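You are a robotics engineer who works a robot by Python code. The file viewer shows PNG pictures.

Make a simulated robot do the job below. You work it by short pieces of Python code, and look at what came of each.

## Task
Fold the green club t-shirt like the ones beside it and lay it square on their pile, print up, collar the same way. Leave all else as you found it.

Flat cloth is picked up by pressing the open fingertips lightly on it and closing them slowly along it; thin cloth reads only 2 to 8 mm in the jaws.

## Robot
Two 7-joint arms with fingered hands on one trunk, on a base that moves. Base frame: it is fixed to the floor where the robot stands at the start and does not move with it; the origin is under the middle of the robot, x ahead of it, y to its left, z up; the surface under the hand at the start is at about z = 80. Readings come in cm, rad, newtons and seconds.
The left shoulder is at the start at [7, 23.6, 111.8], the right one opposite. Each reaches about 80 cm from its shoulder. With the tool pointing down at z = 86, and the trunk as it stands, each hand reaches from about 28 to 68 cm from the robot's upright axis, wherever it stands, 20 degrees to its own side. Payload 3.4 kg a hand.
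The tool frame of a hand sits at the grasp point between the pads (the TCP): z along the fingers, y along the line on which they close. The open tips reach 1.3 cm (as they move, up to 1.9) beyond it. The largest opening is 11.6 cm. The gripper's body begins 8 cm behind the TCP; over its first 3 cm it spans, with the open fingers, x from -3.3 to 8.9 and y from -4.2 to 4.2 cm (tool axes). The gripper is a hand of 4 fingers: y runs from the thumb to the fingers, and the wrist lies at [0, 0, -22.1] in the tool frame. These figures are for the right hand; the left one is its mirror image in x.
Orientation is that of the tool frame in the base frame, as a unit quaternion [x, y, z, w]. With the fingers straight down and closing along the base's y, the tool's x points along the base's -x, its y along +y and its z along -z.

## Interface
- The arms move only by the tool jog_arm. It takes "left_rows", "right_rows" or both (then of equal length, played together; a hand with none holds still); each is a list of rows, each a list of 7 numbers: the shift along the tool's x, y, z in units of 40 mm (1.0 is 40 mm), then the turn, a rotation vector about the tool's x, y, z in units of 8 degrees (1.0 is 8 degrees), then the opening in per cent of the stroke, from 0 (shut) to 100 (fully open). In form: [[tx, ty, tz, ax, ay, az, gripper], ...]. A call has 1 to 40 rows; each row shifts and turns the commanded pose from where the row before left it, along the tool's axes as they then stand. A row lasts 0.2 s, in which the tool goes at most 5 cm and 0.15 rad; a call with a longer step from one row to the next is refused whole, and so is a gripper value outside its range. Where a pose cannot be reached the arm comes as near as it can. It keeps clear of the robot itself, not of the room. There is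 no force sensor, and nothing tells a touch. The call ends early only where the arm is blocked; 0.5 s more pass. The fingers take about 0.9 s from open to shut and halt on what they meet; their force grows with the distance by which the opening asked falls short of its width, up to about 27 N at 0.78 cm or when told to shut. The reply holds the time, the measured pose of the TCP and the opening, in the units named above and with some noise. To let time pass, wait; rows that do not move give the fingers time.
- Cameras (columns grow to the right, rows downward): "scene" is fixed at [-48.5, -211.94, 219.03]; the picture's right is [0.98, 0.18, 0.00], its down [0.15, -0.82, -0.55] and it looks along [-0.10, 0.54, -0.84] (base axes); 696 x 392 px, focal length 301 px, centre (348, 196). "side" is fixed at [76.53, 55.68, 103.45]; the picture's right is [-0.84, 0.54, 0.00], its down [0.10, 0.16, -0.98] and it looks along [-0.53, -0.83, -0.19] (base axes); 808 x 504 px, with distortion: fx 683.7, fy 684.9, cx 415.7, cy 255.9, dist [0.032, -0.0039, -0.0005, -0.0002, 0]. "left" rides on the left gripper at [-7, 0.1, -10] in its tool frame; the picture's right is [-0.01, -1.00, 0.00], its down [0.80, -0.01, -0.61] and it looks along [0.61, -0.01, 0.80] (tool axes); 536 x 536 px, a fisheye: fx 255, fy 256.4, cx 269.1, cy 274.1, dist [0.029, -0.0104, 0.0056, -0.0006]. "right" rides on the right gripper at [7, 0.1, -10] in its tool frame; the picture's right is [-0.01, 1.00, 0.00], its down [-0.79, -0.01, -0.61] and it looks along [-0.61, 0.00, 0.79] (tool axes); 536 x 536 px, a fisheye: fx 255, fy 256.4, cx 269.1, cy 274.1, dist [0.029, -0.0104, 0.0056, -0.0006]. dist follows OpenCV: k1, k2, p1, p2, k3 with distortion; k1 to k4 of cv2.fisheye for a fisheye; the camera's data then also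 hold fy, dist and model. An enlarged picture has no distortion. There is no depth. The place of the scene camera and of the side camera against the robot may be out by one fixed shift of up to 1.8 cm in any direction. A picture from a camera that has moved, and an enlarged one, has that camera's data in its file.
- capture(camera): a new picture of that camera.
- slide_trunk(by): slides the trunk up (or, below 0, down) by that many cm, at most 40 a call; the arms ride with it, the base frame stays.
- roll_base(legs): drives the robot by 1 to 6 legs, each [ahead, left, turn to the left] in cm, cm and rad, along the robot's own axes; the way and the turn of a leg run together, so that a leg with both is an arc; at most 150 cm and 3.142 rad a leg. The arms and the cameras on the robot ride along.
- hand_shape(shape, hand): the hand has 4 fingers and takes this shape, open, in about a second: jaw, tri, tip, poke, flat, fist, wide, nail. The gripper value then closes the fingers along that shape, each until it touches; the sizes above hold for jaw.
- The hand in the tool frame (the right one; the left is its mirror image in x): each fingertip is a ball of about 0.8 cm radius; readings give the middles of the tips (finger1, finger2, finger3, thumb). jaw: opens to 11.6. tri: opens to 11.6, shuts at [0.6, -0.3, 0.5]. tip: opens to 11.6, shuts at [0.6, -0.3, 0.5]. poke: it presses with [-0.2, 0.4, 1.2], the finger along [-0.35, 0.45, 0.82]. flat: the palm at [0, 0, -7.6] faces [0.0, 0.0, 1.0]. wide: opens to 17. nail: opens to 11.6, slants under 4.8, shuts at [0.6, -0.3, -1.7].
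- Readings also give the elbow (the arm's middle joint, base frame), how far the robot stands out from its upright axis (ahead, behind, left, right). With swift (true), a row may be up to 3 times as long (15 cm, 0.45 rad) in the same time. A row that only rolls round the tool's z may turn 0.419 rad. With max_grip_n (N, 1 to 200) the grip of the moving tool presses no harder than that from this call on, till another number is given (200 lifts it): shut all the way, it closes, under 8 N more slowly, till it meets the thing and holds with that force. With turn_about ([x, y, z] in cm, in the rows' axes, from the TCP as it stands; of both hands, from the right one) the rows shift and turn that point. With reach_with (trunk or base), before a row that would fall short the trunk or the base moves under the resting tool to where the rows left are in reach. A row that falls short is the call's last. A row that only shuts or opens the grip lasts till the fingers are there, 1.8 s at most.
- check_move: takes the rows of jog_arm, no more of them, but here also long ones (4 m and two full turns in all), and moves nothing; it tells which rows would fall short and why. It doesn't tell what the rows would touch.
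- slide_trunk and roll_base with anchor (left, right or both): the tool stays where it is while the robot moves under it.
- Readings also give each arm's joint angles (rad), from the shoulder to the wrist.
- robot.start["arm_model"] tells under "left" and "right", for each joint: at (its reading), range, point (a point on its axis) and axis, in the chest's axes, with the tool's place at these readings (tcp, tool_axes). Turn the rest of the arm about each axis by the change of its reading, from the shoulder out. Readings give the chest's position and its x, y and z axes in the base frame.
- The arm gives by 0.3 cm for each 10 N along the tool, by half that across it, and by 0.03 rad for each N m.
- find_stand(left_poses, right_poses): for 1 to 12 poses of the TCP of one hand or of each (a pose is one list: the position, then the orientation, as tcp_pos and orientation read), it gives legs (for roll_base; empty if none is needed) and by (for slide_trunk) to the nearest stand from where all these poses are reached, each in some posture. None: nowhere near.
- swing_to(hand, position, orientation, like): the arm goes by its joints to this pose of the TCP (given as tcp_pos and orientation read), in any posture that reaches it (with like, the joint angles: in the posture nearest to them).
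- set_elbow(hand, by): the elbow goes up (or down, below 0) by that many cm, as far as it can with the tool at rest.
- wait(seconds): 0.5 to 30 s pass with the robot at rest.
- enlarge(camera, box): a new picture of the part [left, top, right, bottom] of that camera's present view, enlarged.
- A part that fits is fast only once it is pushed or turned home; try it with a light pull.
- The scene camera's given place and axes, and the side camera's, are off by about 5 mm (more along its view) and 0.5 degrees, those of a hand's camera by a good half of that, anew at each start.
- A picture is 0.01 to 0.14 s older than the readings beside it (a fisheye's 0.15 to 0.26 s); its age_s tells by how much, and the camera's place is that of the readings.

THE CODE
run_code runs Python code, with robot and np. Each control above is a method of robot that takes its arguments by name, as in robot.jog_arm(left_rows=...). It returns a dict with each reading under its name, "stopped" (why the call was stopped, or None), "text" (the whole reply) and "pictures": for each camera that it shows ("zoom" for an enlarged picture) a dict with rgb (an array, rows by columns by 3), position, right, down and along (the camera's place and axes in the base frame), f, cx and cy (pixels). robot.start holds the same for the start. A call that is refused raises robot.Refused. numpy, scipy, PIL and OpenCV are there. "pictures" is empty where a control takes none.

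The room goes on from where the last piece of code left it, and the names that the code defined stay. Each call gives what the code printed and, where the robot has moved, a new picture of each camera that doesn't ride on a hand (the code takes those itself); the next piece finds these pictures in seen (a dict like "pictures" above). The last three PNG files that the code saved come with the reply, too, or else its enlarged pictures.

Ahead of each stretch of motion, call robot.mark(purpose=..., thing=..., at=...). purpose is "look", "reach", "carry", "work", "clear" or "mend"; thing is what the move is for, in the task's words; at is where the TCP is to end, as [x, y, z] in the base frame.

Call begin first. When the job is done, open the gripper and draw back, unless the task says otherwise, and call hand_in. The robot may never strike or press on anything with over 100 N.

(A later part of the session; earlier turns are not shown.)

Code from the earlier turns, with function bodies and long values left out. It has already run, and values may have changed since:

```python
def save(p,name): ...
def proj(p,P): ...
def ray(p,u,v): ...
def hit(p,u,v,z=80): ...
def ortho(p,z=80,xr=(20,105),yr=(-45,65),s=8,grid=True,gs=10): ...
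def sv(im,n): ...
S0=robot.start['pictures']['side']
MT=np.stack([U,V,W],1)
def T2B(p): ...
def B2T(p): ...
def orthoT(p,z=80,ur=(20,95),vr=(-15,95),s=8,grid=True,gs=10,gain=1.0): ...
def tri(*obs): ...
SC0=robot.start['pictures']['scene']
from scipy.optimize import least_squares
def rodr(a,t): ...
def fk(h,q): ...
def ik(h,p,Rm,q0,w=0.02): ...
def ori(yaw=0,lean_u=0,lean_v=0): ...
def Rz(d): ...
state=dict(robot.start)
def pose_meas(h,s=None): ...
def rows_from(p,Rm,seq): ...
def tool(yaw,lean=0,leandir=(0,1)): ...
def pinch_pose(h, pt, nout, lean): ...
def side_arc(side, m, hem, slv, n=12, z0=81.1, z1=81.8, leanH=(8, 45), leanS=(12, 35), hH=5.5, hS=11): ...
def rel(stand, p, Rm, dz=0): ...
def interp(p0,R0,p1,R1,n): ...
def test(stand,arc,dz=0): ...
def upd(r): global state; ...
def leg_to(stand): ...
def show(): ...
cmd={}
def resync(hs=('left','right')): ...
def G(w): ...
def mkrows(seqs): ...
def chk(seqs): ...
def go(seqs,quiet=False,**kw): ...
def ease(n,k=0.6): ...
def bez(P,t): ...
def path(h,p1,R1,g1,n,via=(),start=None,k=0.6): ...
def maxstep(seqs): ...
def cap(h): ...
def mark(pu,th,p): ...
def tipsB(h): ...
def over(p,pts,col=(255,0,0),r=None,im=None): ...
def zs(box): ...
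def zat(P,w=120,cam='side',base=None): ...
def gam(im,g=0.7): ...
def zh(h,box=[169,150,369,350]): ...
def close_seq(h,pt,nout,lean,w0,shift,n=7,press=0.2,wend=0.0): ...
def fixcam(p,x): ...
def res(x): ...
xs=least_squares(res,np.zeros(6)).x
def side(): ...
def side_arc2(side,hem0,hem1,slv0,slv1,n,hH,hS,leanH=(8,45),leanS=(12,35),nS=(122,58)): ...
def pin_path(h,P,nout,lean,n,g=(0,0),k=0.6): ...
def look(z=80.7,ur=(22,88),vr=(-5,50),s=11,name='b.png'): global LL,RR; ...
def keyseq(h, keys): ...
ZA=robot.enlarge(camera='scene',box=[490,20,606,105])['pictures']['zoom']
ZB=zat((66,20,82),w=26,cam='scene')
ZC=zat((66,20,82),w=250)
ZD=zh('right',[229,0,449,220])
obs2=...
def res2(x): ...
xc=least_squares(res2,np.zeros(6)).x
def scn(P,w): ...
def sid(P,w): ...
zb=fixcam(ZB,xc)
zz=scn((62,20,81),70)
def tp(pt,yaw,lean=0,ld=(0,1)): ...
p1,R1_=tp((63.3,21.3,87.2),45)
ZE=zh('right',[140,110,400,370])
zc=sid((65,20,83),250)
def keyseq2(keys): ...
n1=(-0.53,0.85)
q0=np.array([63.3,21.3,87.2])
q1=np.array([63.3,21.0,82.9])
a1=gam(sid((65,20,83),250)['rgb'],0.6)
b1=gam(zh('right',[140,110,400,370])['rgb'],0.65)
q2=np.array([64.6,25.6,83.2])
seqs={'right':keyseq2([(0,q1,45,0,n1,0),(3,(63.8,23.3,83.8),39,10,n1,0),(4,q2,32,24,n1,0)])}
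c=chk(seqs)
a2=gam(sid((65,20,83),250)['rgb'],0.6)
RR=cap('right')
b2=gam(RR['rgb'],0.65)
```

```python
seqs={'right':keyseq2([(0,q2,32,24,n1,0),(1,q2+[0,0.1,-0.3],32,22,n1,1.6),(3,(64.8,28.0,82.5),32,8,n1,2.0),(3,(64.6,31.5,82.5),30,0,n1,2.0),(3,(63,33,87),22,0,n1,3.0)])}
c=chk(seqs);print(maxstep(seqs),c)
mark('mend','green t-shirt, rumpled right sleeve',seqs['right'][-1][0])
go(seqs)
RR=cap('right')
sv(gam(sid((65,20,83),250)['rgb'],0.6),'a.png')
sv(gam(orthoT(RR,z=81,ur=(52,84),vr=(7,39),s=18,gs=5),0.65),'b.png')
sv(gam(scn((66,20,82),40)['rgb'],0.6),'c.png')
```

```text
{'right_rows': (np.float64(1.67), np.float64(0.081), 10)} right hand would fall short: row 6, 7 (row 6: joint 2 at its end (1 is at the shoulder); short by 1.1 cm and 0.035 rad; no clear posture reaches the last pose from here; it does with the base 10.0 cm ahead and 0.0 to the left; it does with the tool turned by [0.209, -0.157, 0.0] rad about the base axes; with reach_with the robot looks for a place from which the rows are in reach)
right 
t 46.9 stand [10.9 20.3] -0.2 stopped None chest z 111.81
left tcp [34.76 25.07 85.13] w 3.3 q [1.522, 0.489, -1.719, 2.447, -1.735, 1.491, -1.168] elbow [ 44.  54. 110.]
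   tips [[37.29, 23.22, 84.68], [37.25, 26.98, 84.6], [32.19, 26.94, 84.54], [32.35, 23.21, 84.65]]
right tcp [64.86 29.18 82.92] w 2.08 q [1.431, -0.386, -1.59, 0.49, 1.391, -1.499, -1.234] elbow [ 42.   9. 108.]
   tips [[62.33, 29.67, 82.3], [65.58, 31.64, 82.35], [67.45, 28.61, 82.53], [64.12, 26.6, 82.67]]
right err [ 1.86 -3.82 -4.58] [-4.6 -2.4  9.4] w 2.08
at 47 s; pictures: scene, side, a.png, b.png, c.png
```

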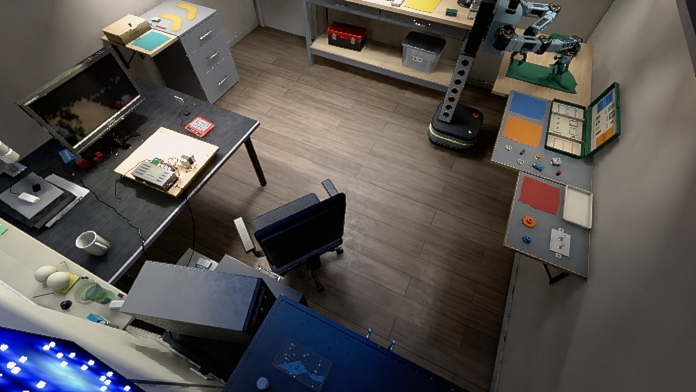

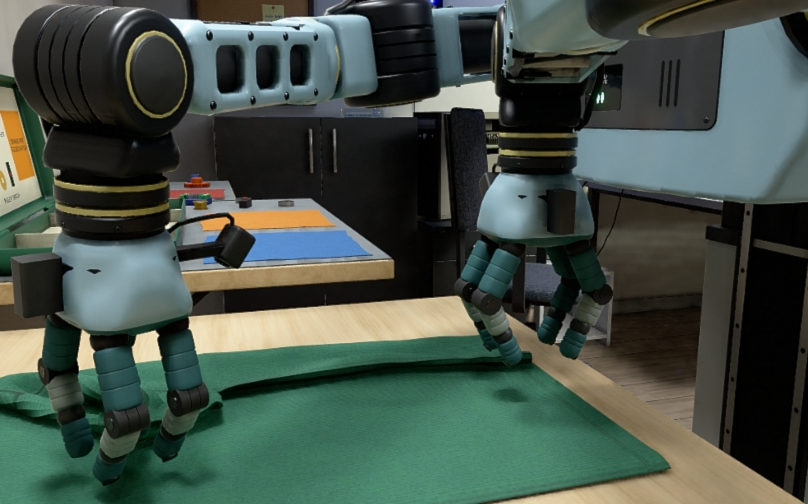

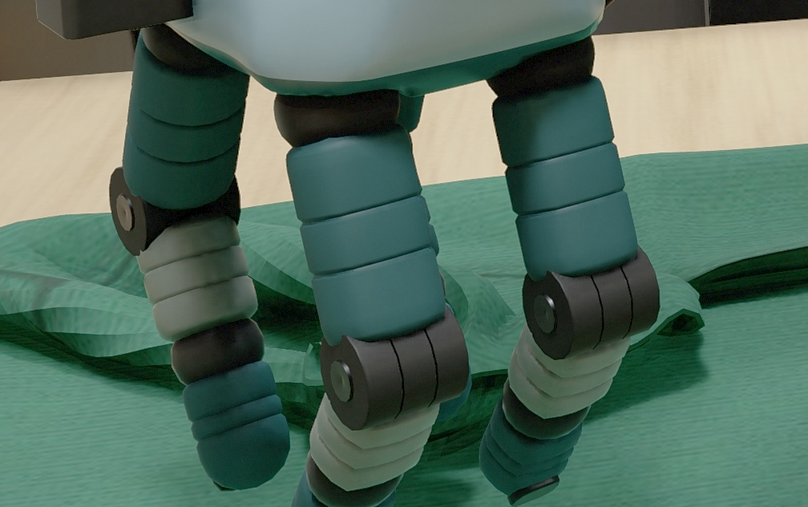

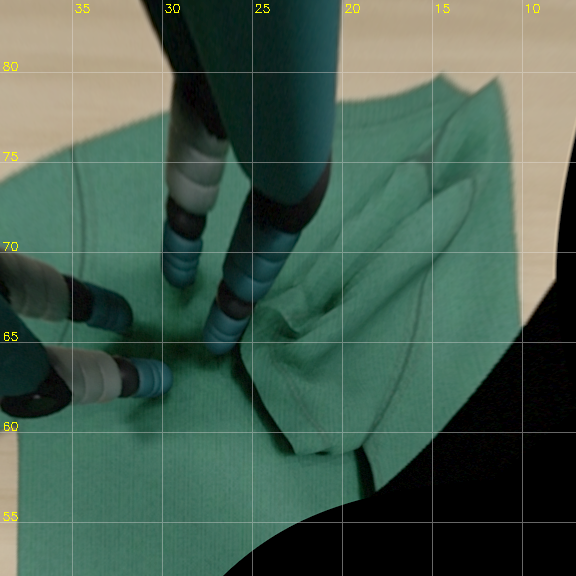

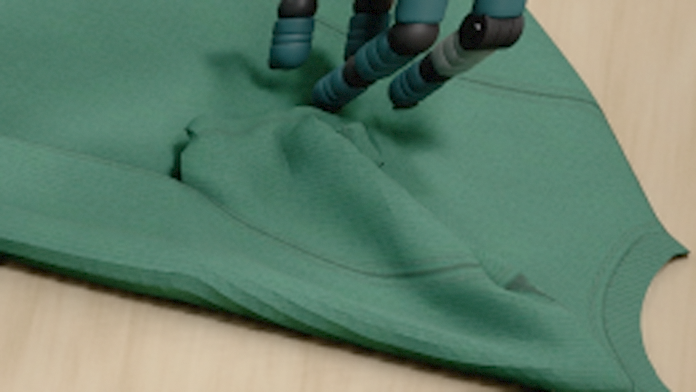

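```python
p,Rm=pose_meas('right');cmd['right']=(B2T(p)-[0.2,0.04,-0.12],MT.T@Rm,G(2.0))
seqs={'right':path('right',*tp((60,24,90),0),G(3.4),9,via=[(63,27,88)],k=0.3),
      'left':path('left',*tp((40,42,92),-25),G(3.4),9,via=[(37,33,91)],k=0.3)}
c=chk(seqs);print(maxstep(seqs),c)
if c.startswith('every'):
    mark('reach','green t-shirt, left sleeve and hem corner',seqs['left'][-1][0])
    go(seqs)
    RR=cap('right')
    sv(gam(sid((65,20,83),250)['rgb'],0.6),'a.png')
    sv(np.hstack([gam(zh('right',[120,100,420,400])['rgb'],0.65),gam(orthoT(RR,z=81,ur=(55,81.8),vr=(7,39),s=20,gs=5),0.65)[:535].take(np.r_[0:535,534],axis=0)]),'b.png')
    sv(gam(scn((55,22,82),76)['rgb'],0.6),'c.png')
```

```text
{'right_rows': (np.float64(1.32), np.float64(0.072), 9), 'left_rows': (np.float64(2.47), np.float64(0.147), 9)} left hand would fall short: row 3, 4, 6 (row 3: joint 4 at its end (1 is at the shoulder); short by 1.8 cm and 0.105 rad; the last pose is in reach with the trunk moved by -10.0 cm; with reach_with the robot looks for a place from which the rows are in reach)
left
at 47 s; pictures: scene, side
```

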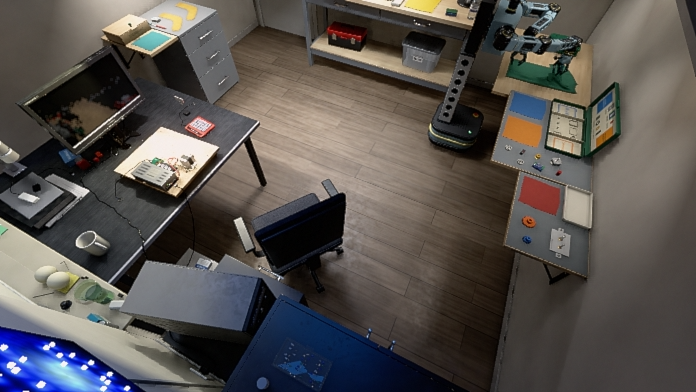

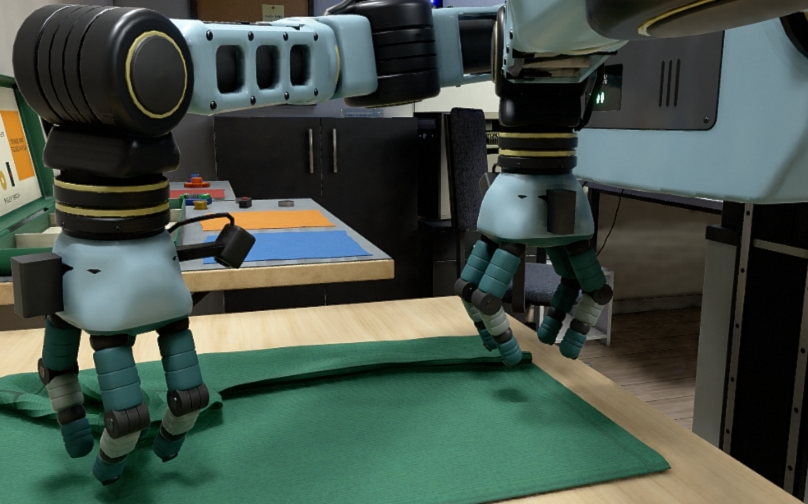

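```python
seqs={'right':path('right',*tp((60,24,90),0),G(3.4),9,via=[(63,27,88)],k=0.3),
      'left':path('left',*tp((47,42,90),-25),G(3.4),9,via=[(43,31,89)],k=0.3)}
c=chk(seqs);print(maxstep(seqs),c)
if c.startswith('every'):
    mark('reach','green t-shirt, left sleeve and hem corner',seqs['left'][-1][0])
    go(seqs)
    RR=cap('right')
    sv(gam(sid((65,20,83),250)['rgb'],0.6),'a.png')
    sv(gam(zh('right',[120,100,420,400])['rgb'],0.65),'b.png')
    sv(gam(orthoT(RR,z=81,ur=(50,84),vr=(5,42),s=18,gs=5),0.65),'c.png')
```

```text
{'right_rows': (np.float64(1.32), np.float64(0.072), 9), 'left_rows': (np.float64(2.78), np.float64(0.147), 9)} every row is in reach
left 
t 49.9 stand [10.9 20.3] -0.2 stopped None chest z 111.59
left tcp [46.97 41.95 90.4 ] w 3.3 q [1.646, 1.196, -1.618, 2.313, -1.532, 1.562, -0.888] elbow [ 31.  68. 113.]
   tips [[49.73, 43.44, 89.92], [46.31, 45.01, 89.85], [44.19, 40.42, 89.84], [47.63, 38.97, 89.94]]
right tcp [60.19 24.18 90.56] w 3.33 q [1.499, 0.073, -1.435, 1.253, 1.456, -1.672, -0.403] elbow [ 45.  -3. 110.]
   tips [[58.29, 26.71, 90.04], [62.14, 26.67, 90.09], [62.06, 21.66, 90.09], [58.21, 21.65, 90.08]]
right err [0.19 0.18 0.06] [-0.1 -0.1 -0.1] w 3.33
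left err [-0.03 -0.05 -0.1 ] [-0.4  0.2 -0. ] w 3.3
at 50 s; pictures: scene, side, a.png, b.png, c.png
```

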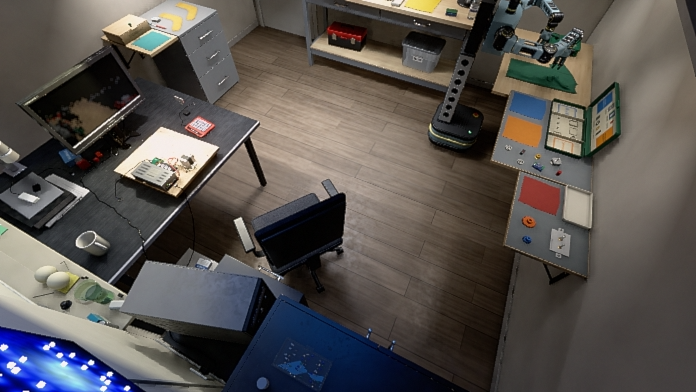

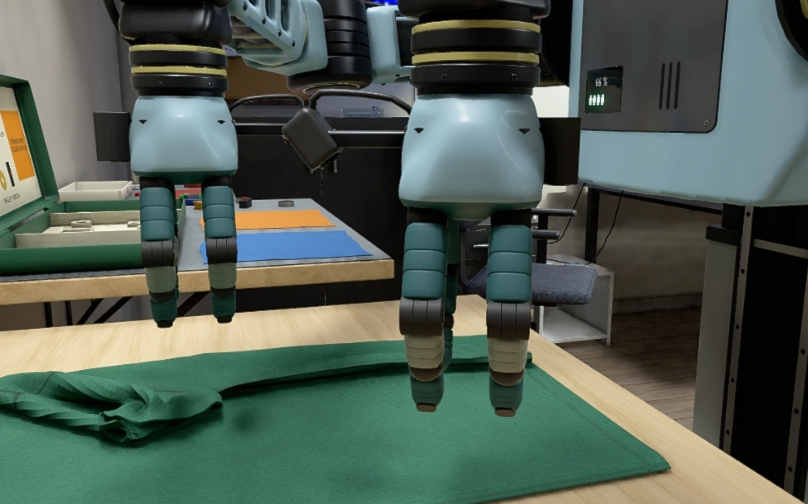

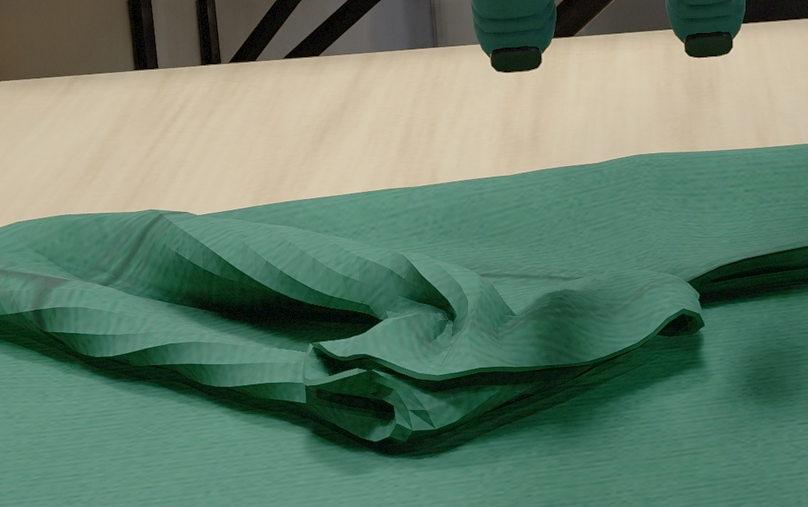

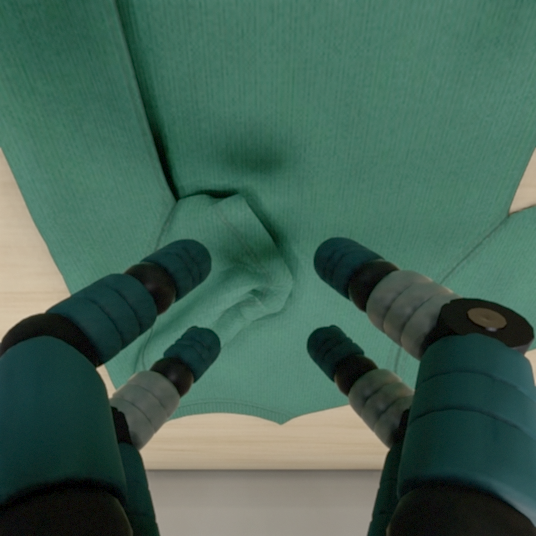

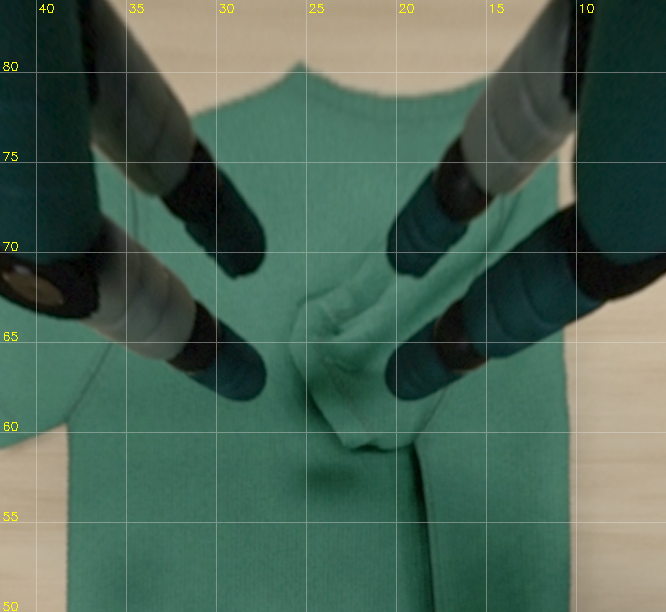

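```python
zc=sid((66,24,82),135);sv(gam(zc['rgb'],0.55),'a.png')
u,v=proj(RR,T2B([66,23.5,82]))
zd=zh('right',[int(u-45),int(v-45),int(u+45),int(v+45)]);sv(gam(zd['rgb'],0.65),'b.png')
zb=scn((68,21,82),24);sv(gam(zb['rgb'],0.6),'c.png')
```

```text
at 50 s; pictures: a.png, b.png, c.png
```

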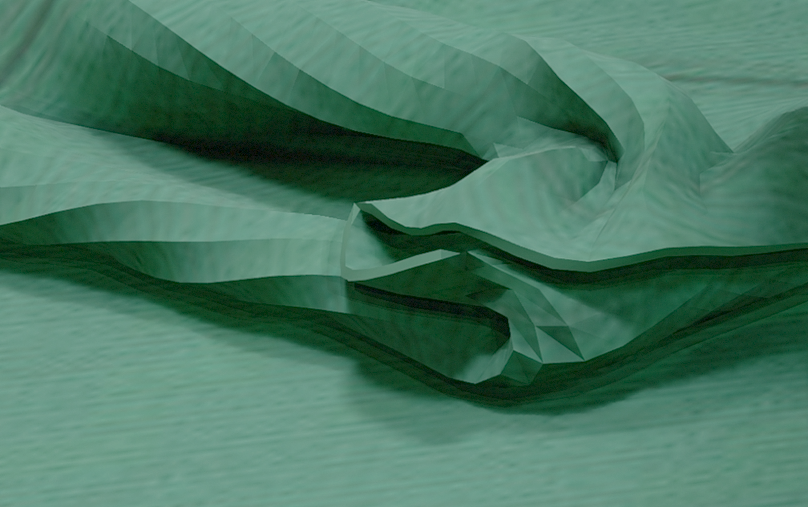

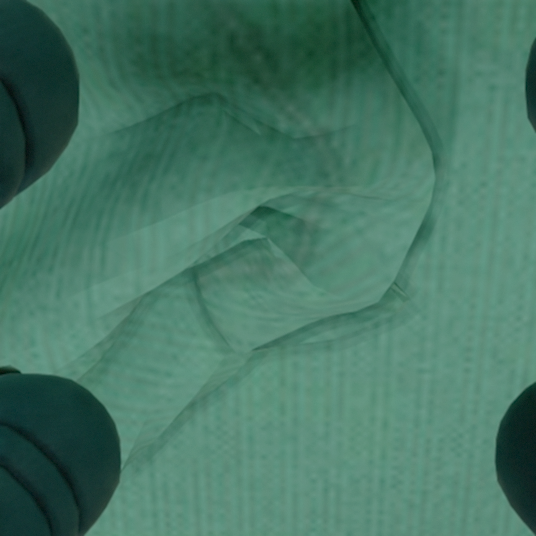

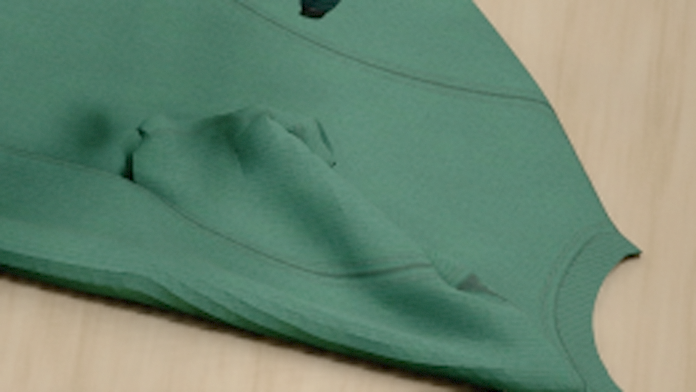

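```python
print('pit',tri((zc,615,160),(zd,258,205)))
print('cuff corner',tri((zc,357,205),(zd,245,352)))
print('cuff mid',tri((zc,590,265),(zd,382,303)))
print('ridge near knot',tri((zc,520,38),(zd,215,175)))
zc2=sid((70,19,82),200)
zl=cap('left')
sv(gam(zc2['rgb'],0.55),'a.png')
# plane sweep between right camera and scene camera is ill-posed; list the ray of the ridge's top instead
for px in [(520,38),(330,0)]:
    print(px,[B2T(hit(zc,*px,z)).round(1).tolist() for z in (82,82.5,83,83.5,84)])
sv(gam(zl['rgb']),'b.png')
```

```text
pit (array([63.9, 23.4, 82.8]), [0.29, 0.29])
cuff corner (array([66.8, 23.1, 82.5]), [0.26, 0.26])
cuff mid (array([64.7, 25.3, 82.8]), [1.05, 1.05])
ridge near knot (array([64.1, 22.8, 83.7]), [0.72, 0.72])
(520, 38) [[65.4, 17.2, 82.0], [65.2, 18.5, 82.5], [65.1, 19.9, 83.0], [64.9, 21.2, 83.5], [64.7, 22.6, 84.0]]
(330, 0) [[68.0, 15.0, 82.0], [67.8, 16.4, 82.5], [67.6, 17.8, 83.0], [67.3, 19.2, 83.5], [67.1, 20.6, 84.0]]
at 50 s; pictures: a.png, b.png
```

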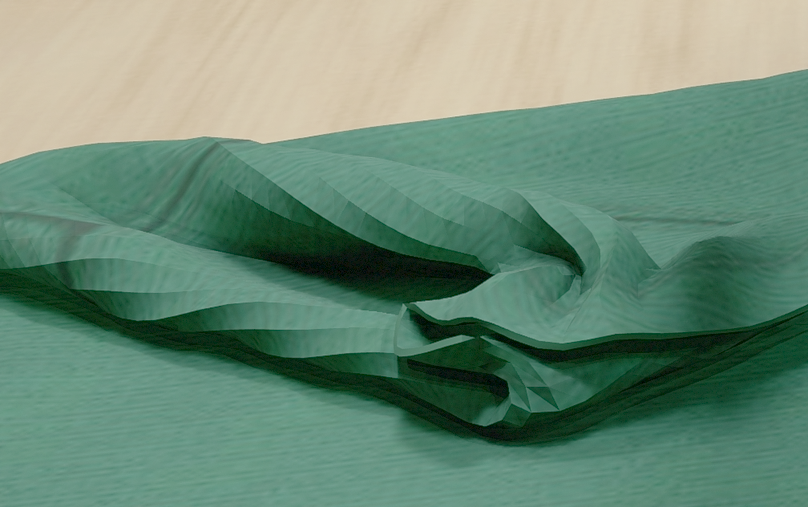

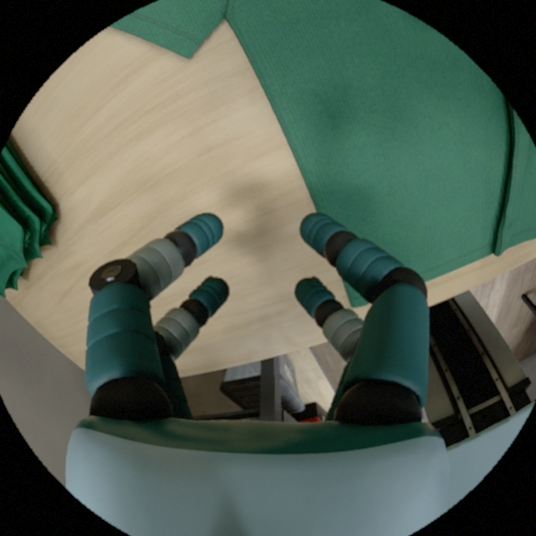

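```python
c0=np.array([63.7,22.55,81.2]);dv=np.array([0.875,0.485,0])
pa,Ra=pinch_pose('right',c0+[0,0,4.5],119,14)
sR=path('right',pa,Ra,G(2.8),9,k=0.3)+keyseq('right',[(0,c0+[0,0,4.5],119,14,2.8),(3,c0+[0,0,0.8],119,14,2.8),(2,c0,119,14,2.8)])
sL=path('left',*tp((50,47,90),70),G(3.2),14,k=0.2)
seqs={'right':sR,'left':sL}
c=chk(seqs);print(maxstep(seqs),c)
if c.startswith('every'):
    mark('mend','green t-shirt, tucked tip of right sleeve',sR[-1][0])
    go(seqs,max_grip_n=200)
    print(state['right_fingertips'])
    sv(gam(sid((66,22,82),200)['rgb'],0.55),'a.png')
    sv(gam(zh('right',[140,140,400,400])['rgb'],0.65),'b.png')
```

```text
{'right_rows': (np.float64(1.23), np.float64(0.142), 14), 'left_rows': (np.float64(0.46), np.float64(0.132), 14)} every row is in reach
left 
t 53.3 stand [10.9 20.3] -0.2 stopped None chest z 112.03
left tcp [50.01 47.2  90.21] w 3.14 q [1.607, 1.285, -1.597, 2.183, -1.557, 1.566, 0.553] elbow [ 29.  69. 113.]
   tips [[48.43, 49.75, 89.66], [47.09, 46.26, 89.7], [51.7, 44.62, 89.76], [52.87, 48.16, 89.8]]
right tcp [63.16 24.2  82.25] w 2.86 q [1.283, 0.072, -1.363, 1.005, 1.452, -1.477, 0.387] elbow [ 45.  -3. 105.]
   tips [[64.25, 26.97, 82.14], [65.81, 23.67, 81.4], [61.96, 21.69, 81.3], [60.3, 24.75, 82.35]]
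right err [0.29 0.14 0.11] [-0.1  0.1 -0.3] w 2.86
left err [ 0.01  0.2  -0.29] [-0.4 -0.1  0.1] w 3.14
[[1.83, 2.29, 0.56], [-1.89, 2.08, 0.4], [-1.81, -2.25, 0.54], [1.82, -2.24, 0.35]]
at 53 s; pictures: scene, side, a.png, b.png
```

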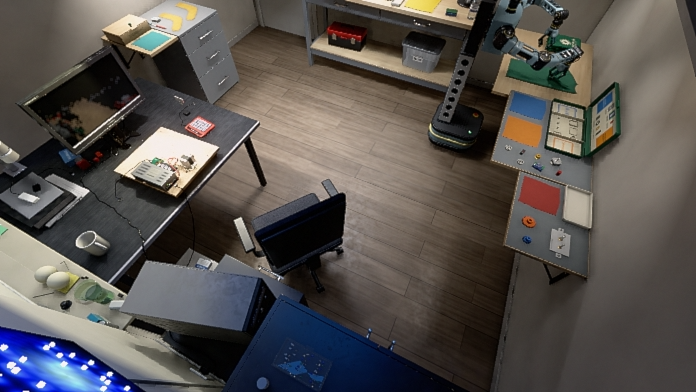

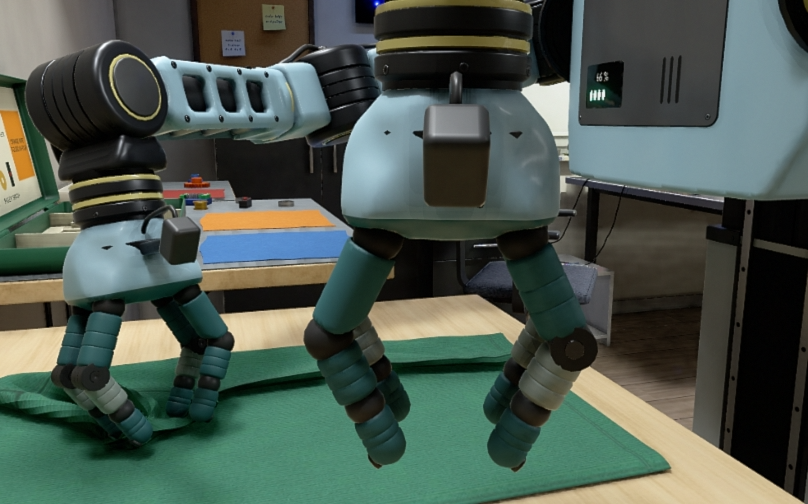

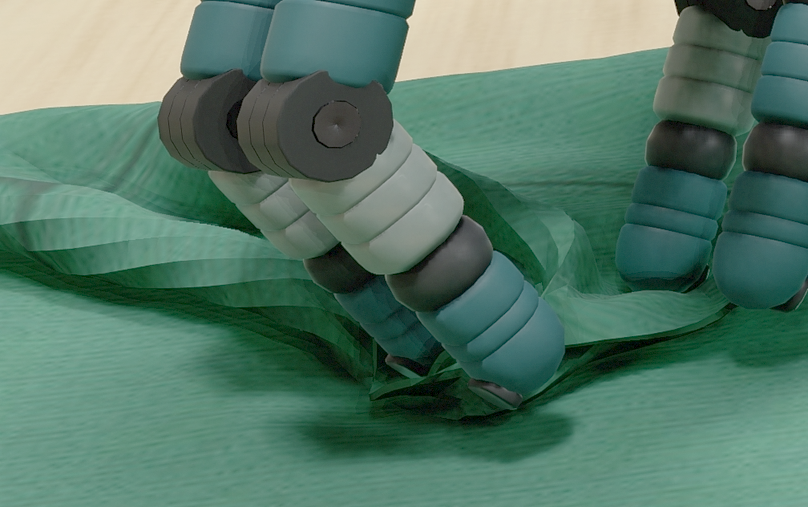

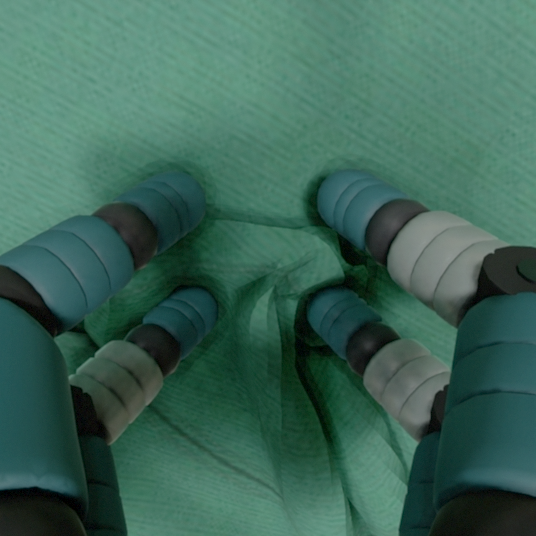

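```python
c1=c0-[0,0,0.12]
sR=keyseq('right',[(0,c0,119,14,2.8),(1,c1,119,14,2.8),(8,c1+dv*2.1,119,14,7.0),(1,c1+dv*2.1,119,14,7.0),(4,c1+dv*2.1+[-0.5,0,5],119,14,7.0)])
seqs={'right':sR}
c=chk(seqs);print(maxstep(seqs),c)
if c.startswith('every'):
    mark('mend','green t-shirt, tucked tip of right sleeve',sR[-1][0])
    go(seqs)
    sv(gam(sid((66,22,82),200)['rgb'],0.55),'a.png')
    RR=cap('right')
    sv(gam(orthoT(RR,z=81,ur=(50,84),vr=(5,42),s=18,gs=5),0.65),'b.png')
    sv(gam(scn((55,22,82),76)['rgb'],0.6),'c.png')
```

```text
{'right_rows': (np.float64(1.26), np.float64(0.0), 14)} every row is in reach
right 
t 56.7 stand [10.9 20.3] -0.2 stopped None chest z 112.02
left tcp [50.03 47.19 90.2 ] w 3.14 q [1.607, 1.286, -1.597, 2.185, -1.557, 1.566, 0.553] elbow [ 29.  69. 113.]
   tips [[48.46, 49.76, 89.65], [47.11, 46.27, 89.69], [51.71, 44.61, 89.75], [52.9, 48.14, 89.79]]
right tcp [64.5  25.06 86.98] w 6.99 q [1.365, 0.003, -1.304, 0.908, 1.471, -1.56, 0.367] elbow [ 45.  -1. 107.]
   tips [[67.23, 28.79, 86.96], [69.1, 25.64, 85.96], [61.6, 21.5, 86.13], [59.76, 24.7, 86.97]]
right err [ 0.3  -0.02 -0.04] [-0.2  0.2 -0.3] w 6.99
at 57 s; pictures: scene, side, a.png, b.png, c.png
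```

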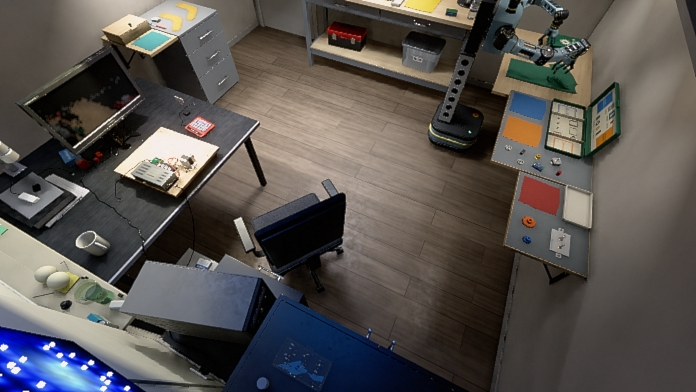

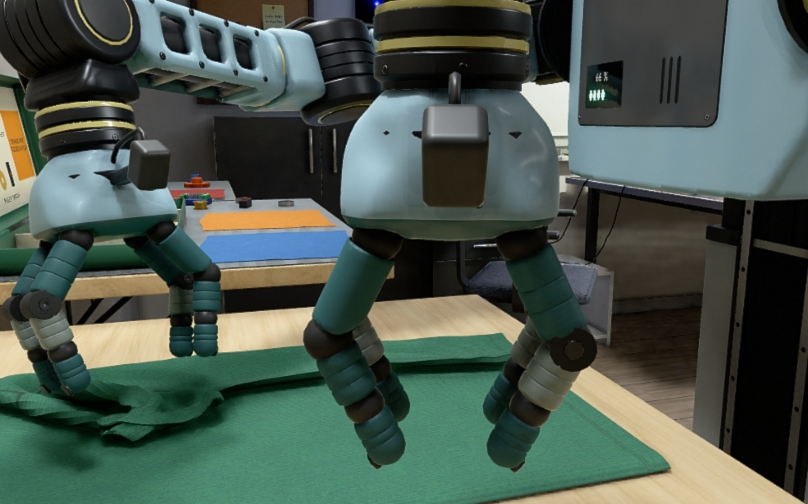

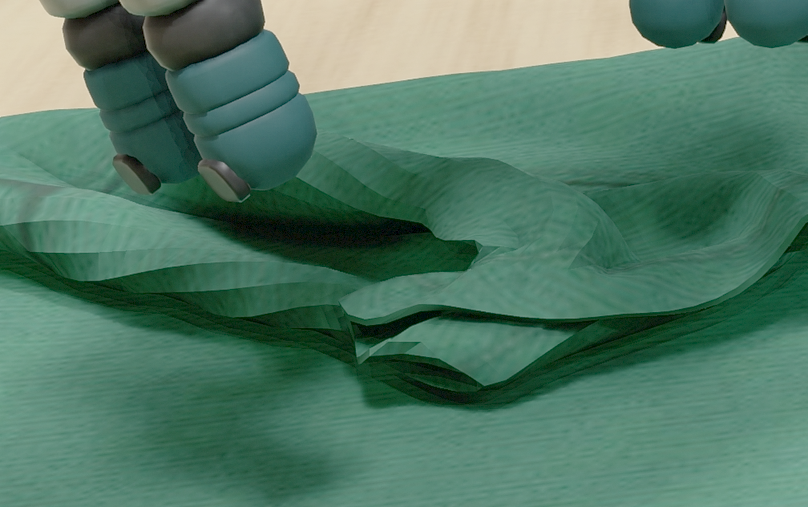

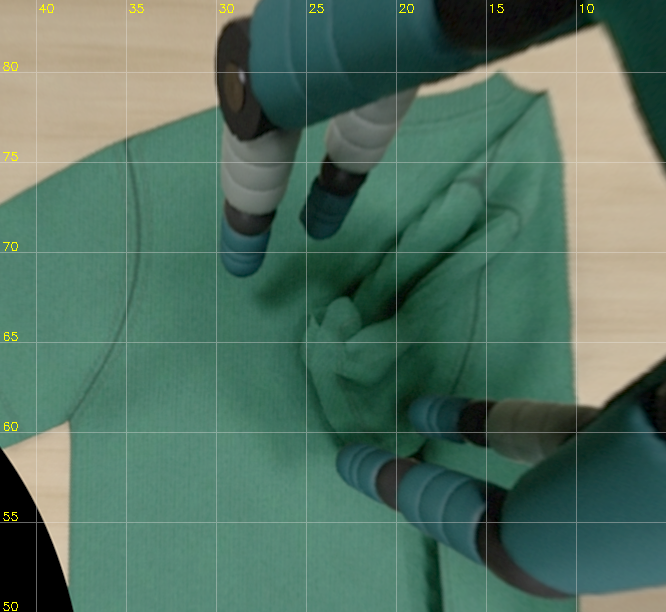

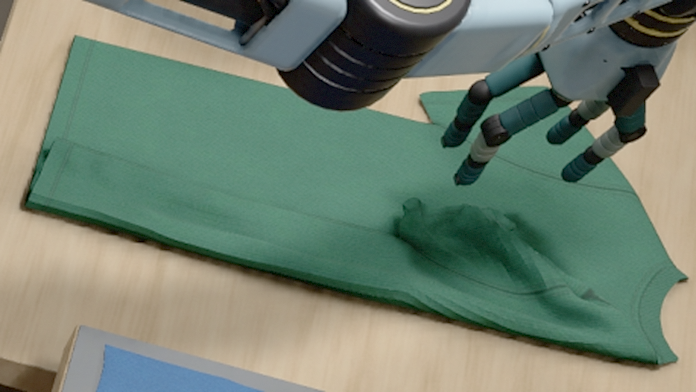

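```python
ptH=np.array([34.6,36.6,85.0]);ptS=np.array([64.9,43.8,85.0])
pH,RH=pinch_pose('right',ptH,90,8);pS,RS=pinch_pose('left',ptS,122,12)
seqs={'right':path('right',pH,RH,G(3.4),14,via=[(46,22,91),(36,30,90)]),'left':path('left',pS,RS,G(3.2),14,via=[(60,47,90),(64,46,89)])}
c=chk(seqs);print(maxstep(seqs),c)
if c.startswith('every'):
    mark('reach','green t-shirt, left sleeve and hem corner',pS)
    go(seqs)
    LL=cap('left');RR=cap('right')
    sv(gam(np.hstack([orthoT(LL,z=80.5,ur=(52,82),vr=(25,55),s=20,gs=5),orthoT(RR,z=80.5,ur=(22,52),vr=(20,50),s=20,gs=5)])),'b.png')
    sv(gam(np.hstack([orthoT(LL,z=80.7,ur=(22,88),vr=(0,55),s=11,gs=5),orthoT(RR,z=80.7,ur=(22,88),vr=(0,55),s=11,gs=5)])),'a.png')
```

```text
{'right_rows': (np.float64(3.58), np.float64(0.049), 14), 'left_rows': (np.float64(1.79), np.float64(0.089), 14)} every row is in reach
left 
t 60.0 stand [10.9 20.3] -0.2 stopped None chest z 111.79
left tcp [64.07 45.34 85.37] w 3.14 q [1.552, 0.674, -1.681, 1.37, -1.623, 1.644, 1.257] elbow [ 41.  58. 111.]
   tips [[61.04, 45.74, 85.24], [62.91, 42.58, 84.51], [67.06, 45.17, 84.52], [65.06, 48.22, 85.33]]
right tcp [34.87 38.55 85.63] w 3.42 q [1.29, -0.257, -1.555, 1.703, 1.255, -1.564, 1.943] elbow [ 43.   7. 105.]
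   tips [[37.42, 40.45, 85.44], [37.36, 36.75, 84.92], [32.35, 36.74, 84.86], [32.39, 40.48, 85.32]]
right err [ 0.27  0.13 -0.13] [-0.  -0.1 -0.4] w 3.42
left err [ 0.1   0.05 -0.51] [-0.5  0.1 -0.2] w 3.14
at 60 s; pictures: scene, side, b.png, a.png
```

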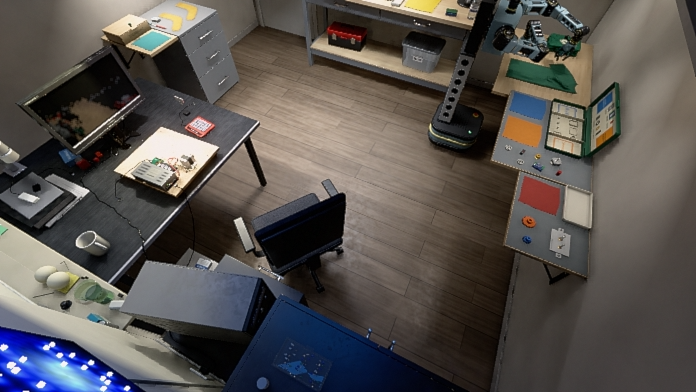

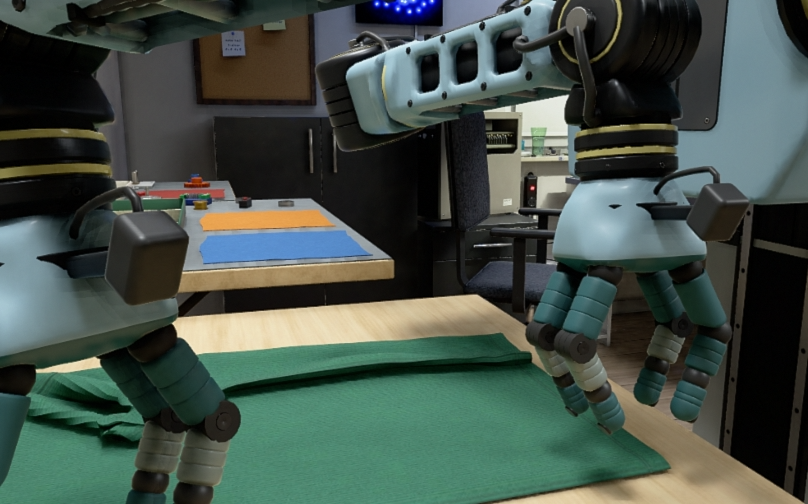

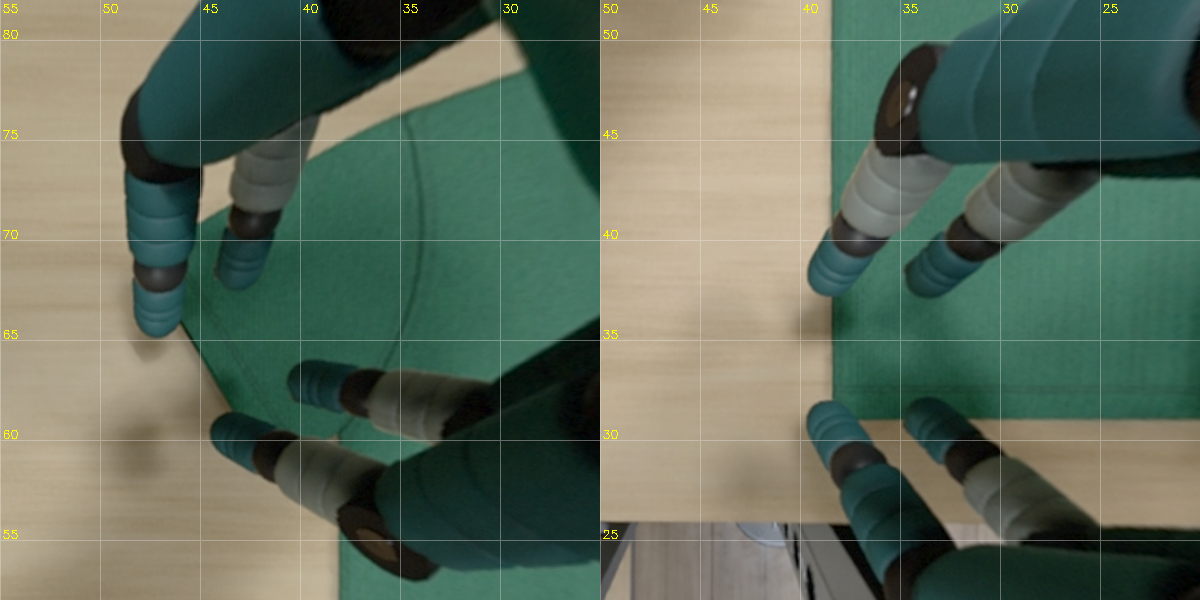

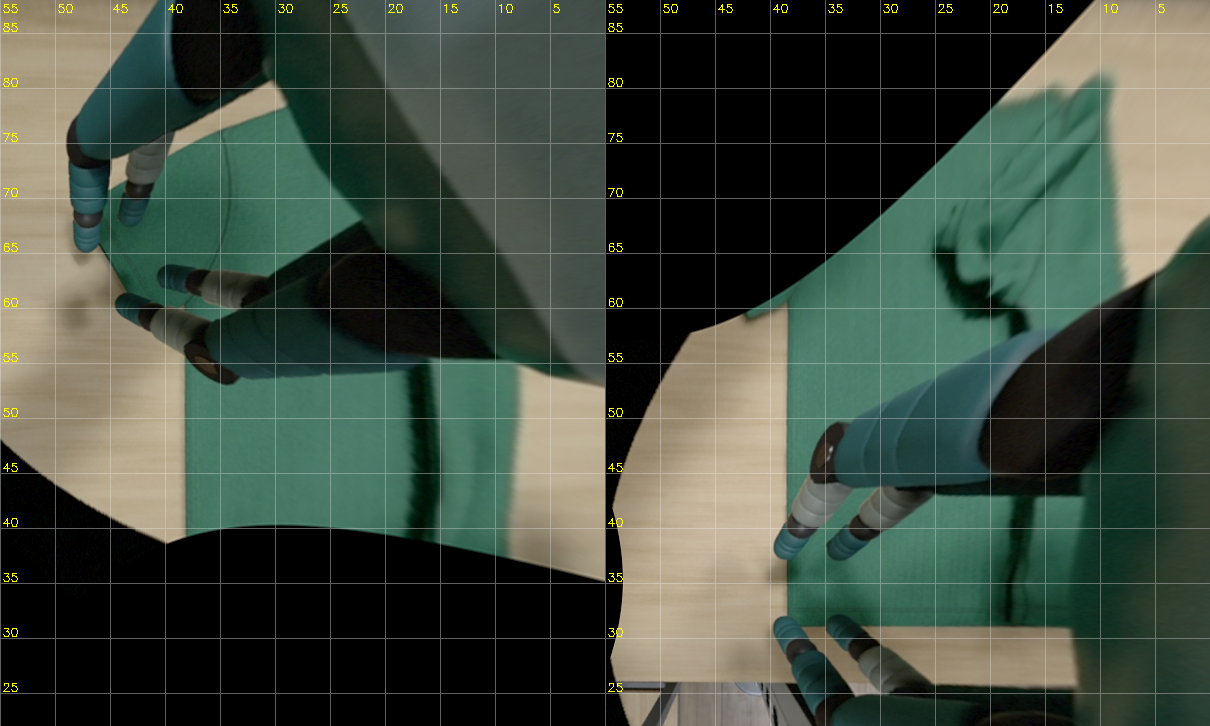

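```python
ptH=np.array([34.5,36.6,81.1]);ptS=np.array([64.95,43.65,81.45])
pH,RH=pinch_pose('right',ptH,90,8);pS,RS=pinch_pose('left',ptS,122,12)
seqs={'right':path('right',pH,RH,G(3.4),5,k=1),'left':path('left',pS,RS,G(3.2),5,k=1)}
mark('reach','green t-shirt, left sleeve and hem corner',pS)
go(seqs)
print(state['left_fingertips'],state['right_fingertips'])
sv(gam(np.hstack([zh('left')['rgb'],zh('right')['rgb']])),'b.png')
sv(gam(np.hstack([sid((34.5,36.6,82),160)['rgb'][60:452],scn((65,44,82),24)['rgb']]),0.6),'a.png')
```

```text
t 61.6 stand [10.9 20.3] -0.2 stopped None chest z 111.8
left tcp [64.13 45.22 82.05] w 3.14 q [1.491, 0.656, -1.7, 1.337, -1.655, 1.578, 1.253] elbow [ 42.  58. 109.]
   tips [[61.1, 45.62, 81.92], [62.97, 42.46, 81.19], [67.12, 45.05, 81.2], [65.12, 48.09, 82.01]]
right tcp [34.72 38.57 81.75] w 3.45 q [1.232, -0.248, -1.635, 1.676, 1.192, -1.496, 1.929] elbow [ 42.   6. 103.]
   tips [[37.27, 40.48, 81.57], [37.21, 36.77, 81.04], [32.21, 36.85, 81.08], [32.24, 40.51, 81.44]]
right err [ 0.22  0.15 -0.11] [ 0.  -0.2 -0.4] w 3.45
left err [ 0.1   0.08 -0.28] [-0.5  0.1 -0.2] w 3.14
[[-1.87, 2.36, 0.53], [1.87, 2.43, 0.51], [1.85, -2.46, 0.47], [-1.88, -2.36, 0.41]] [[1.88, 2.53, 0.46], [-1.86, 2.5, 0.46], [-1.81, -2.5, 0.41], [1.86, -2.5, 0.57]]
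at 62 s; pictures: scene, side, b.png, a.png
```

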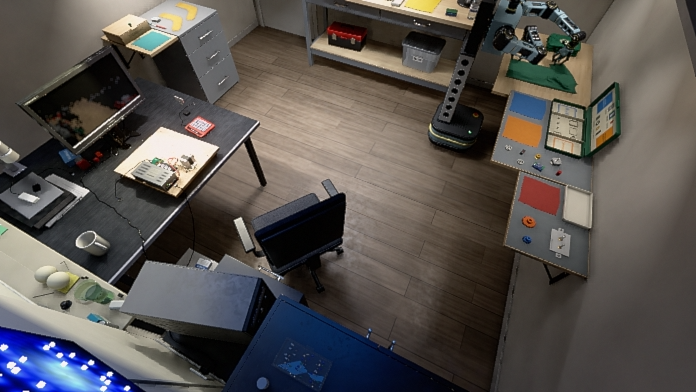

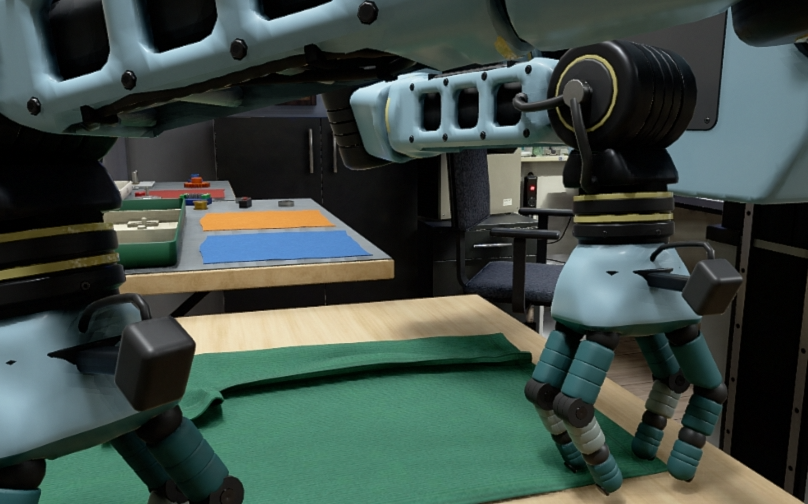

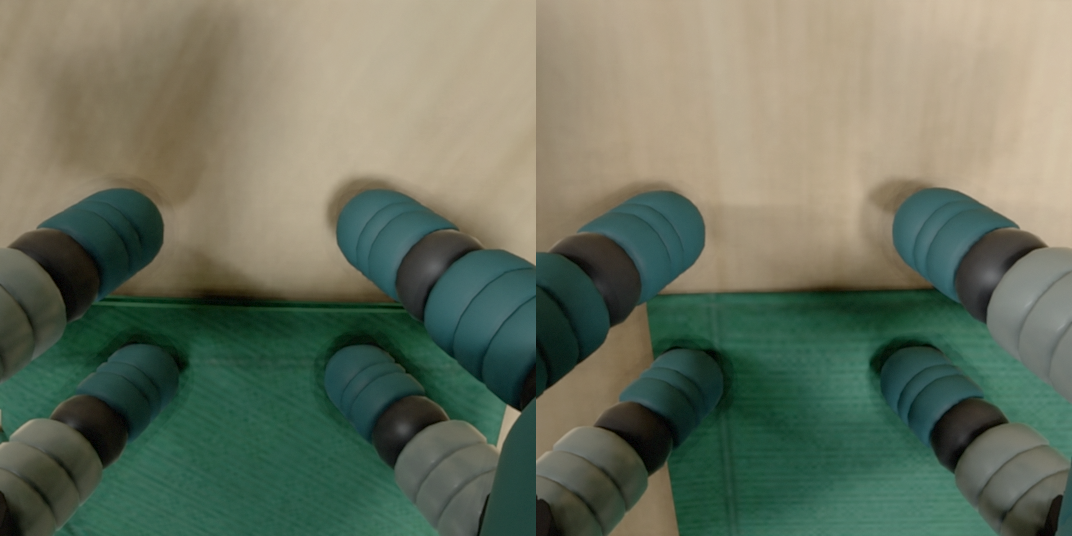

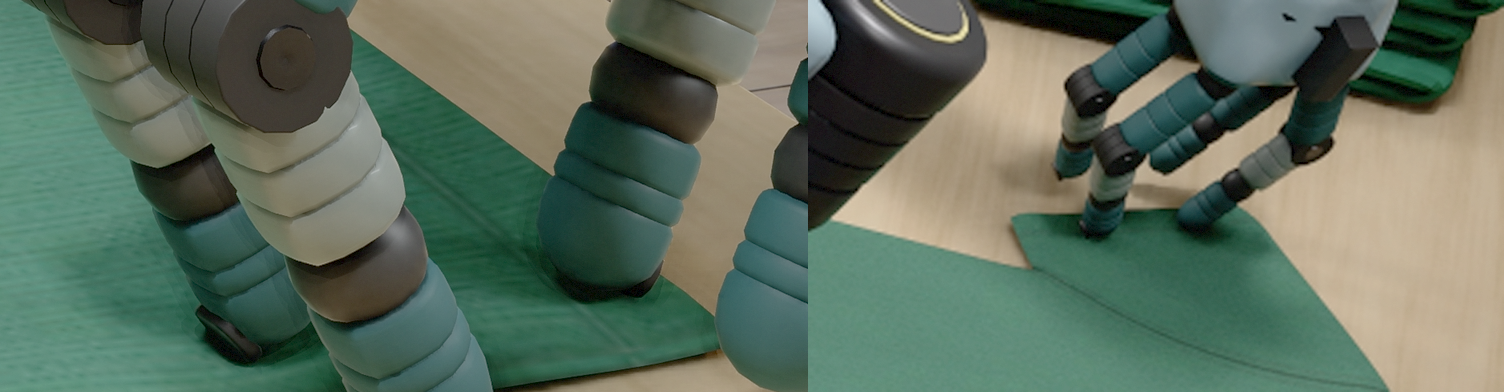

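```python
sH,ptH2=close_seq('right',ptH,90,8,3.4,[1.45,0,0],n=6,press=0.18,wend=0.3)
sS,ptS2=close_seq('left',ptS,122,12,3.2,[-0.4,-0.25,0],n=6,press=0.28,wend=0.3)
mark('reach','green t-shirt, pinch sleeve and hem corner',sS[-1][0])
go({'right':sH,'left':sS})
print(state['left_fingertips'],state['right_fingertips'])
sv(gam(np.hstack([zh('left')['rgb'],zh('right')['rgb']])),'b.png')
sv(gam(np.hstack([sid((35.5,36.6,82),160)['rgb'][60:452],scn((65,44,82),24)['rgb']]),0.6),'a.png')
```

```text
t 63.9 stand [10.9 20.3] -0.2 stopped None chest z 111.85
left tcp [63.67 45.03 81.84] w 0.7 q [1.487, 0.663, -1.7, 1.36, -1.658, 1.573, 1.269] elbow [ 42.  58. 110.]
   tips [[62.21, 46.35, 82.02], [63.94, 43.0, 81.14], [65.45, 44.03, 81.17], [63.31, 47.04, 81.93]]
right tcp [36.13 38.45 81.62] w 0.42 q [1.236, -0.234, -1.627, 1.646, 1.203, -1.491, 1.881] elbow [ 42.   6. 103.]
   tips [[36.66, 40.35, 81.52], [36.77, 36.64, 81.09], [35.24, 36.65, 81.06], [35.54, 40.39, 81.53]]
right err [ 0.18  0.04 -0.06] [-0.5 -0.1 -0.2] w 0.42
left err [ 0.05  0.14 -0.21] [-0.5  0.1 -0. ] w 0.7
[[-1.89, 0.54, 0.21], [1.97, 0.84, 0.31], [1.89, -0.99, 0.29], [-1.87, -0.76, 0.29]] [[1.87, 0.52, 0.35], [-1.86, 0.64, 0.29], [-1.86, -0.89, 0.32], [1.91, -0.6, 0.34]]
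at 64 s; pictures: scene, side, b.png, a.png
```

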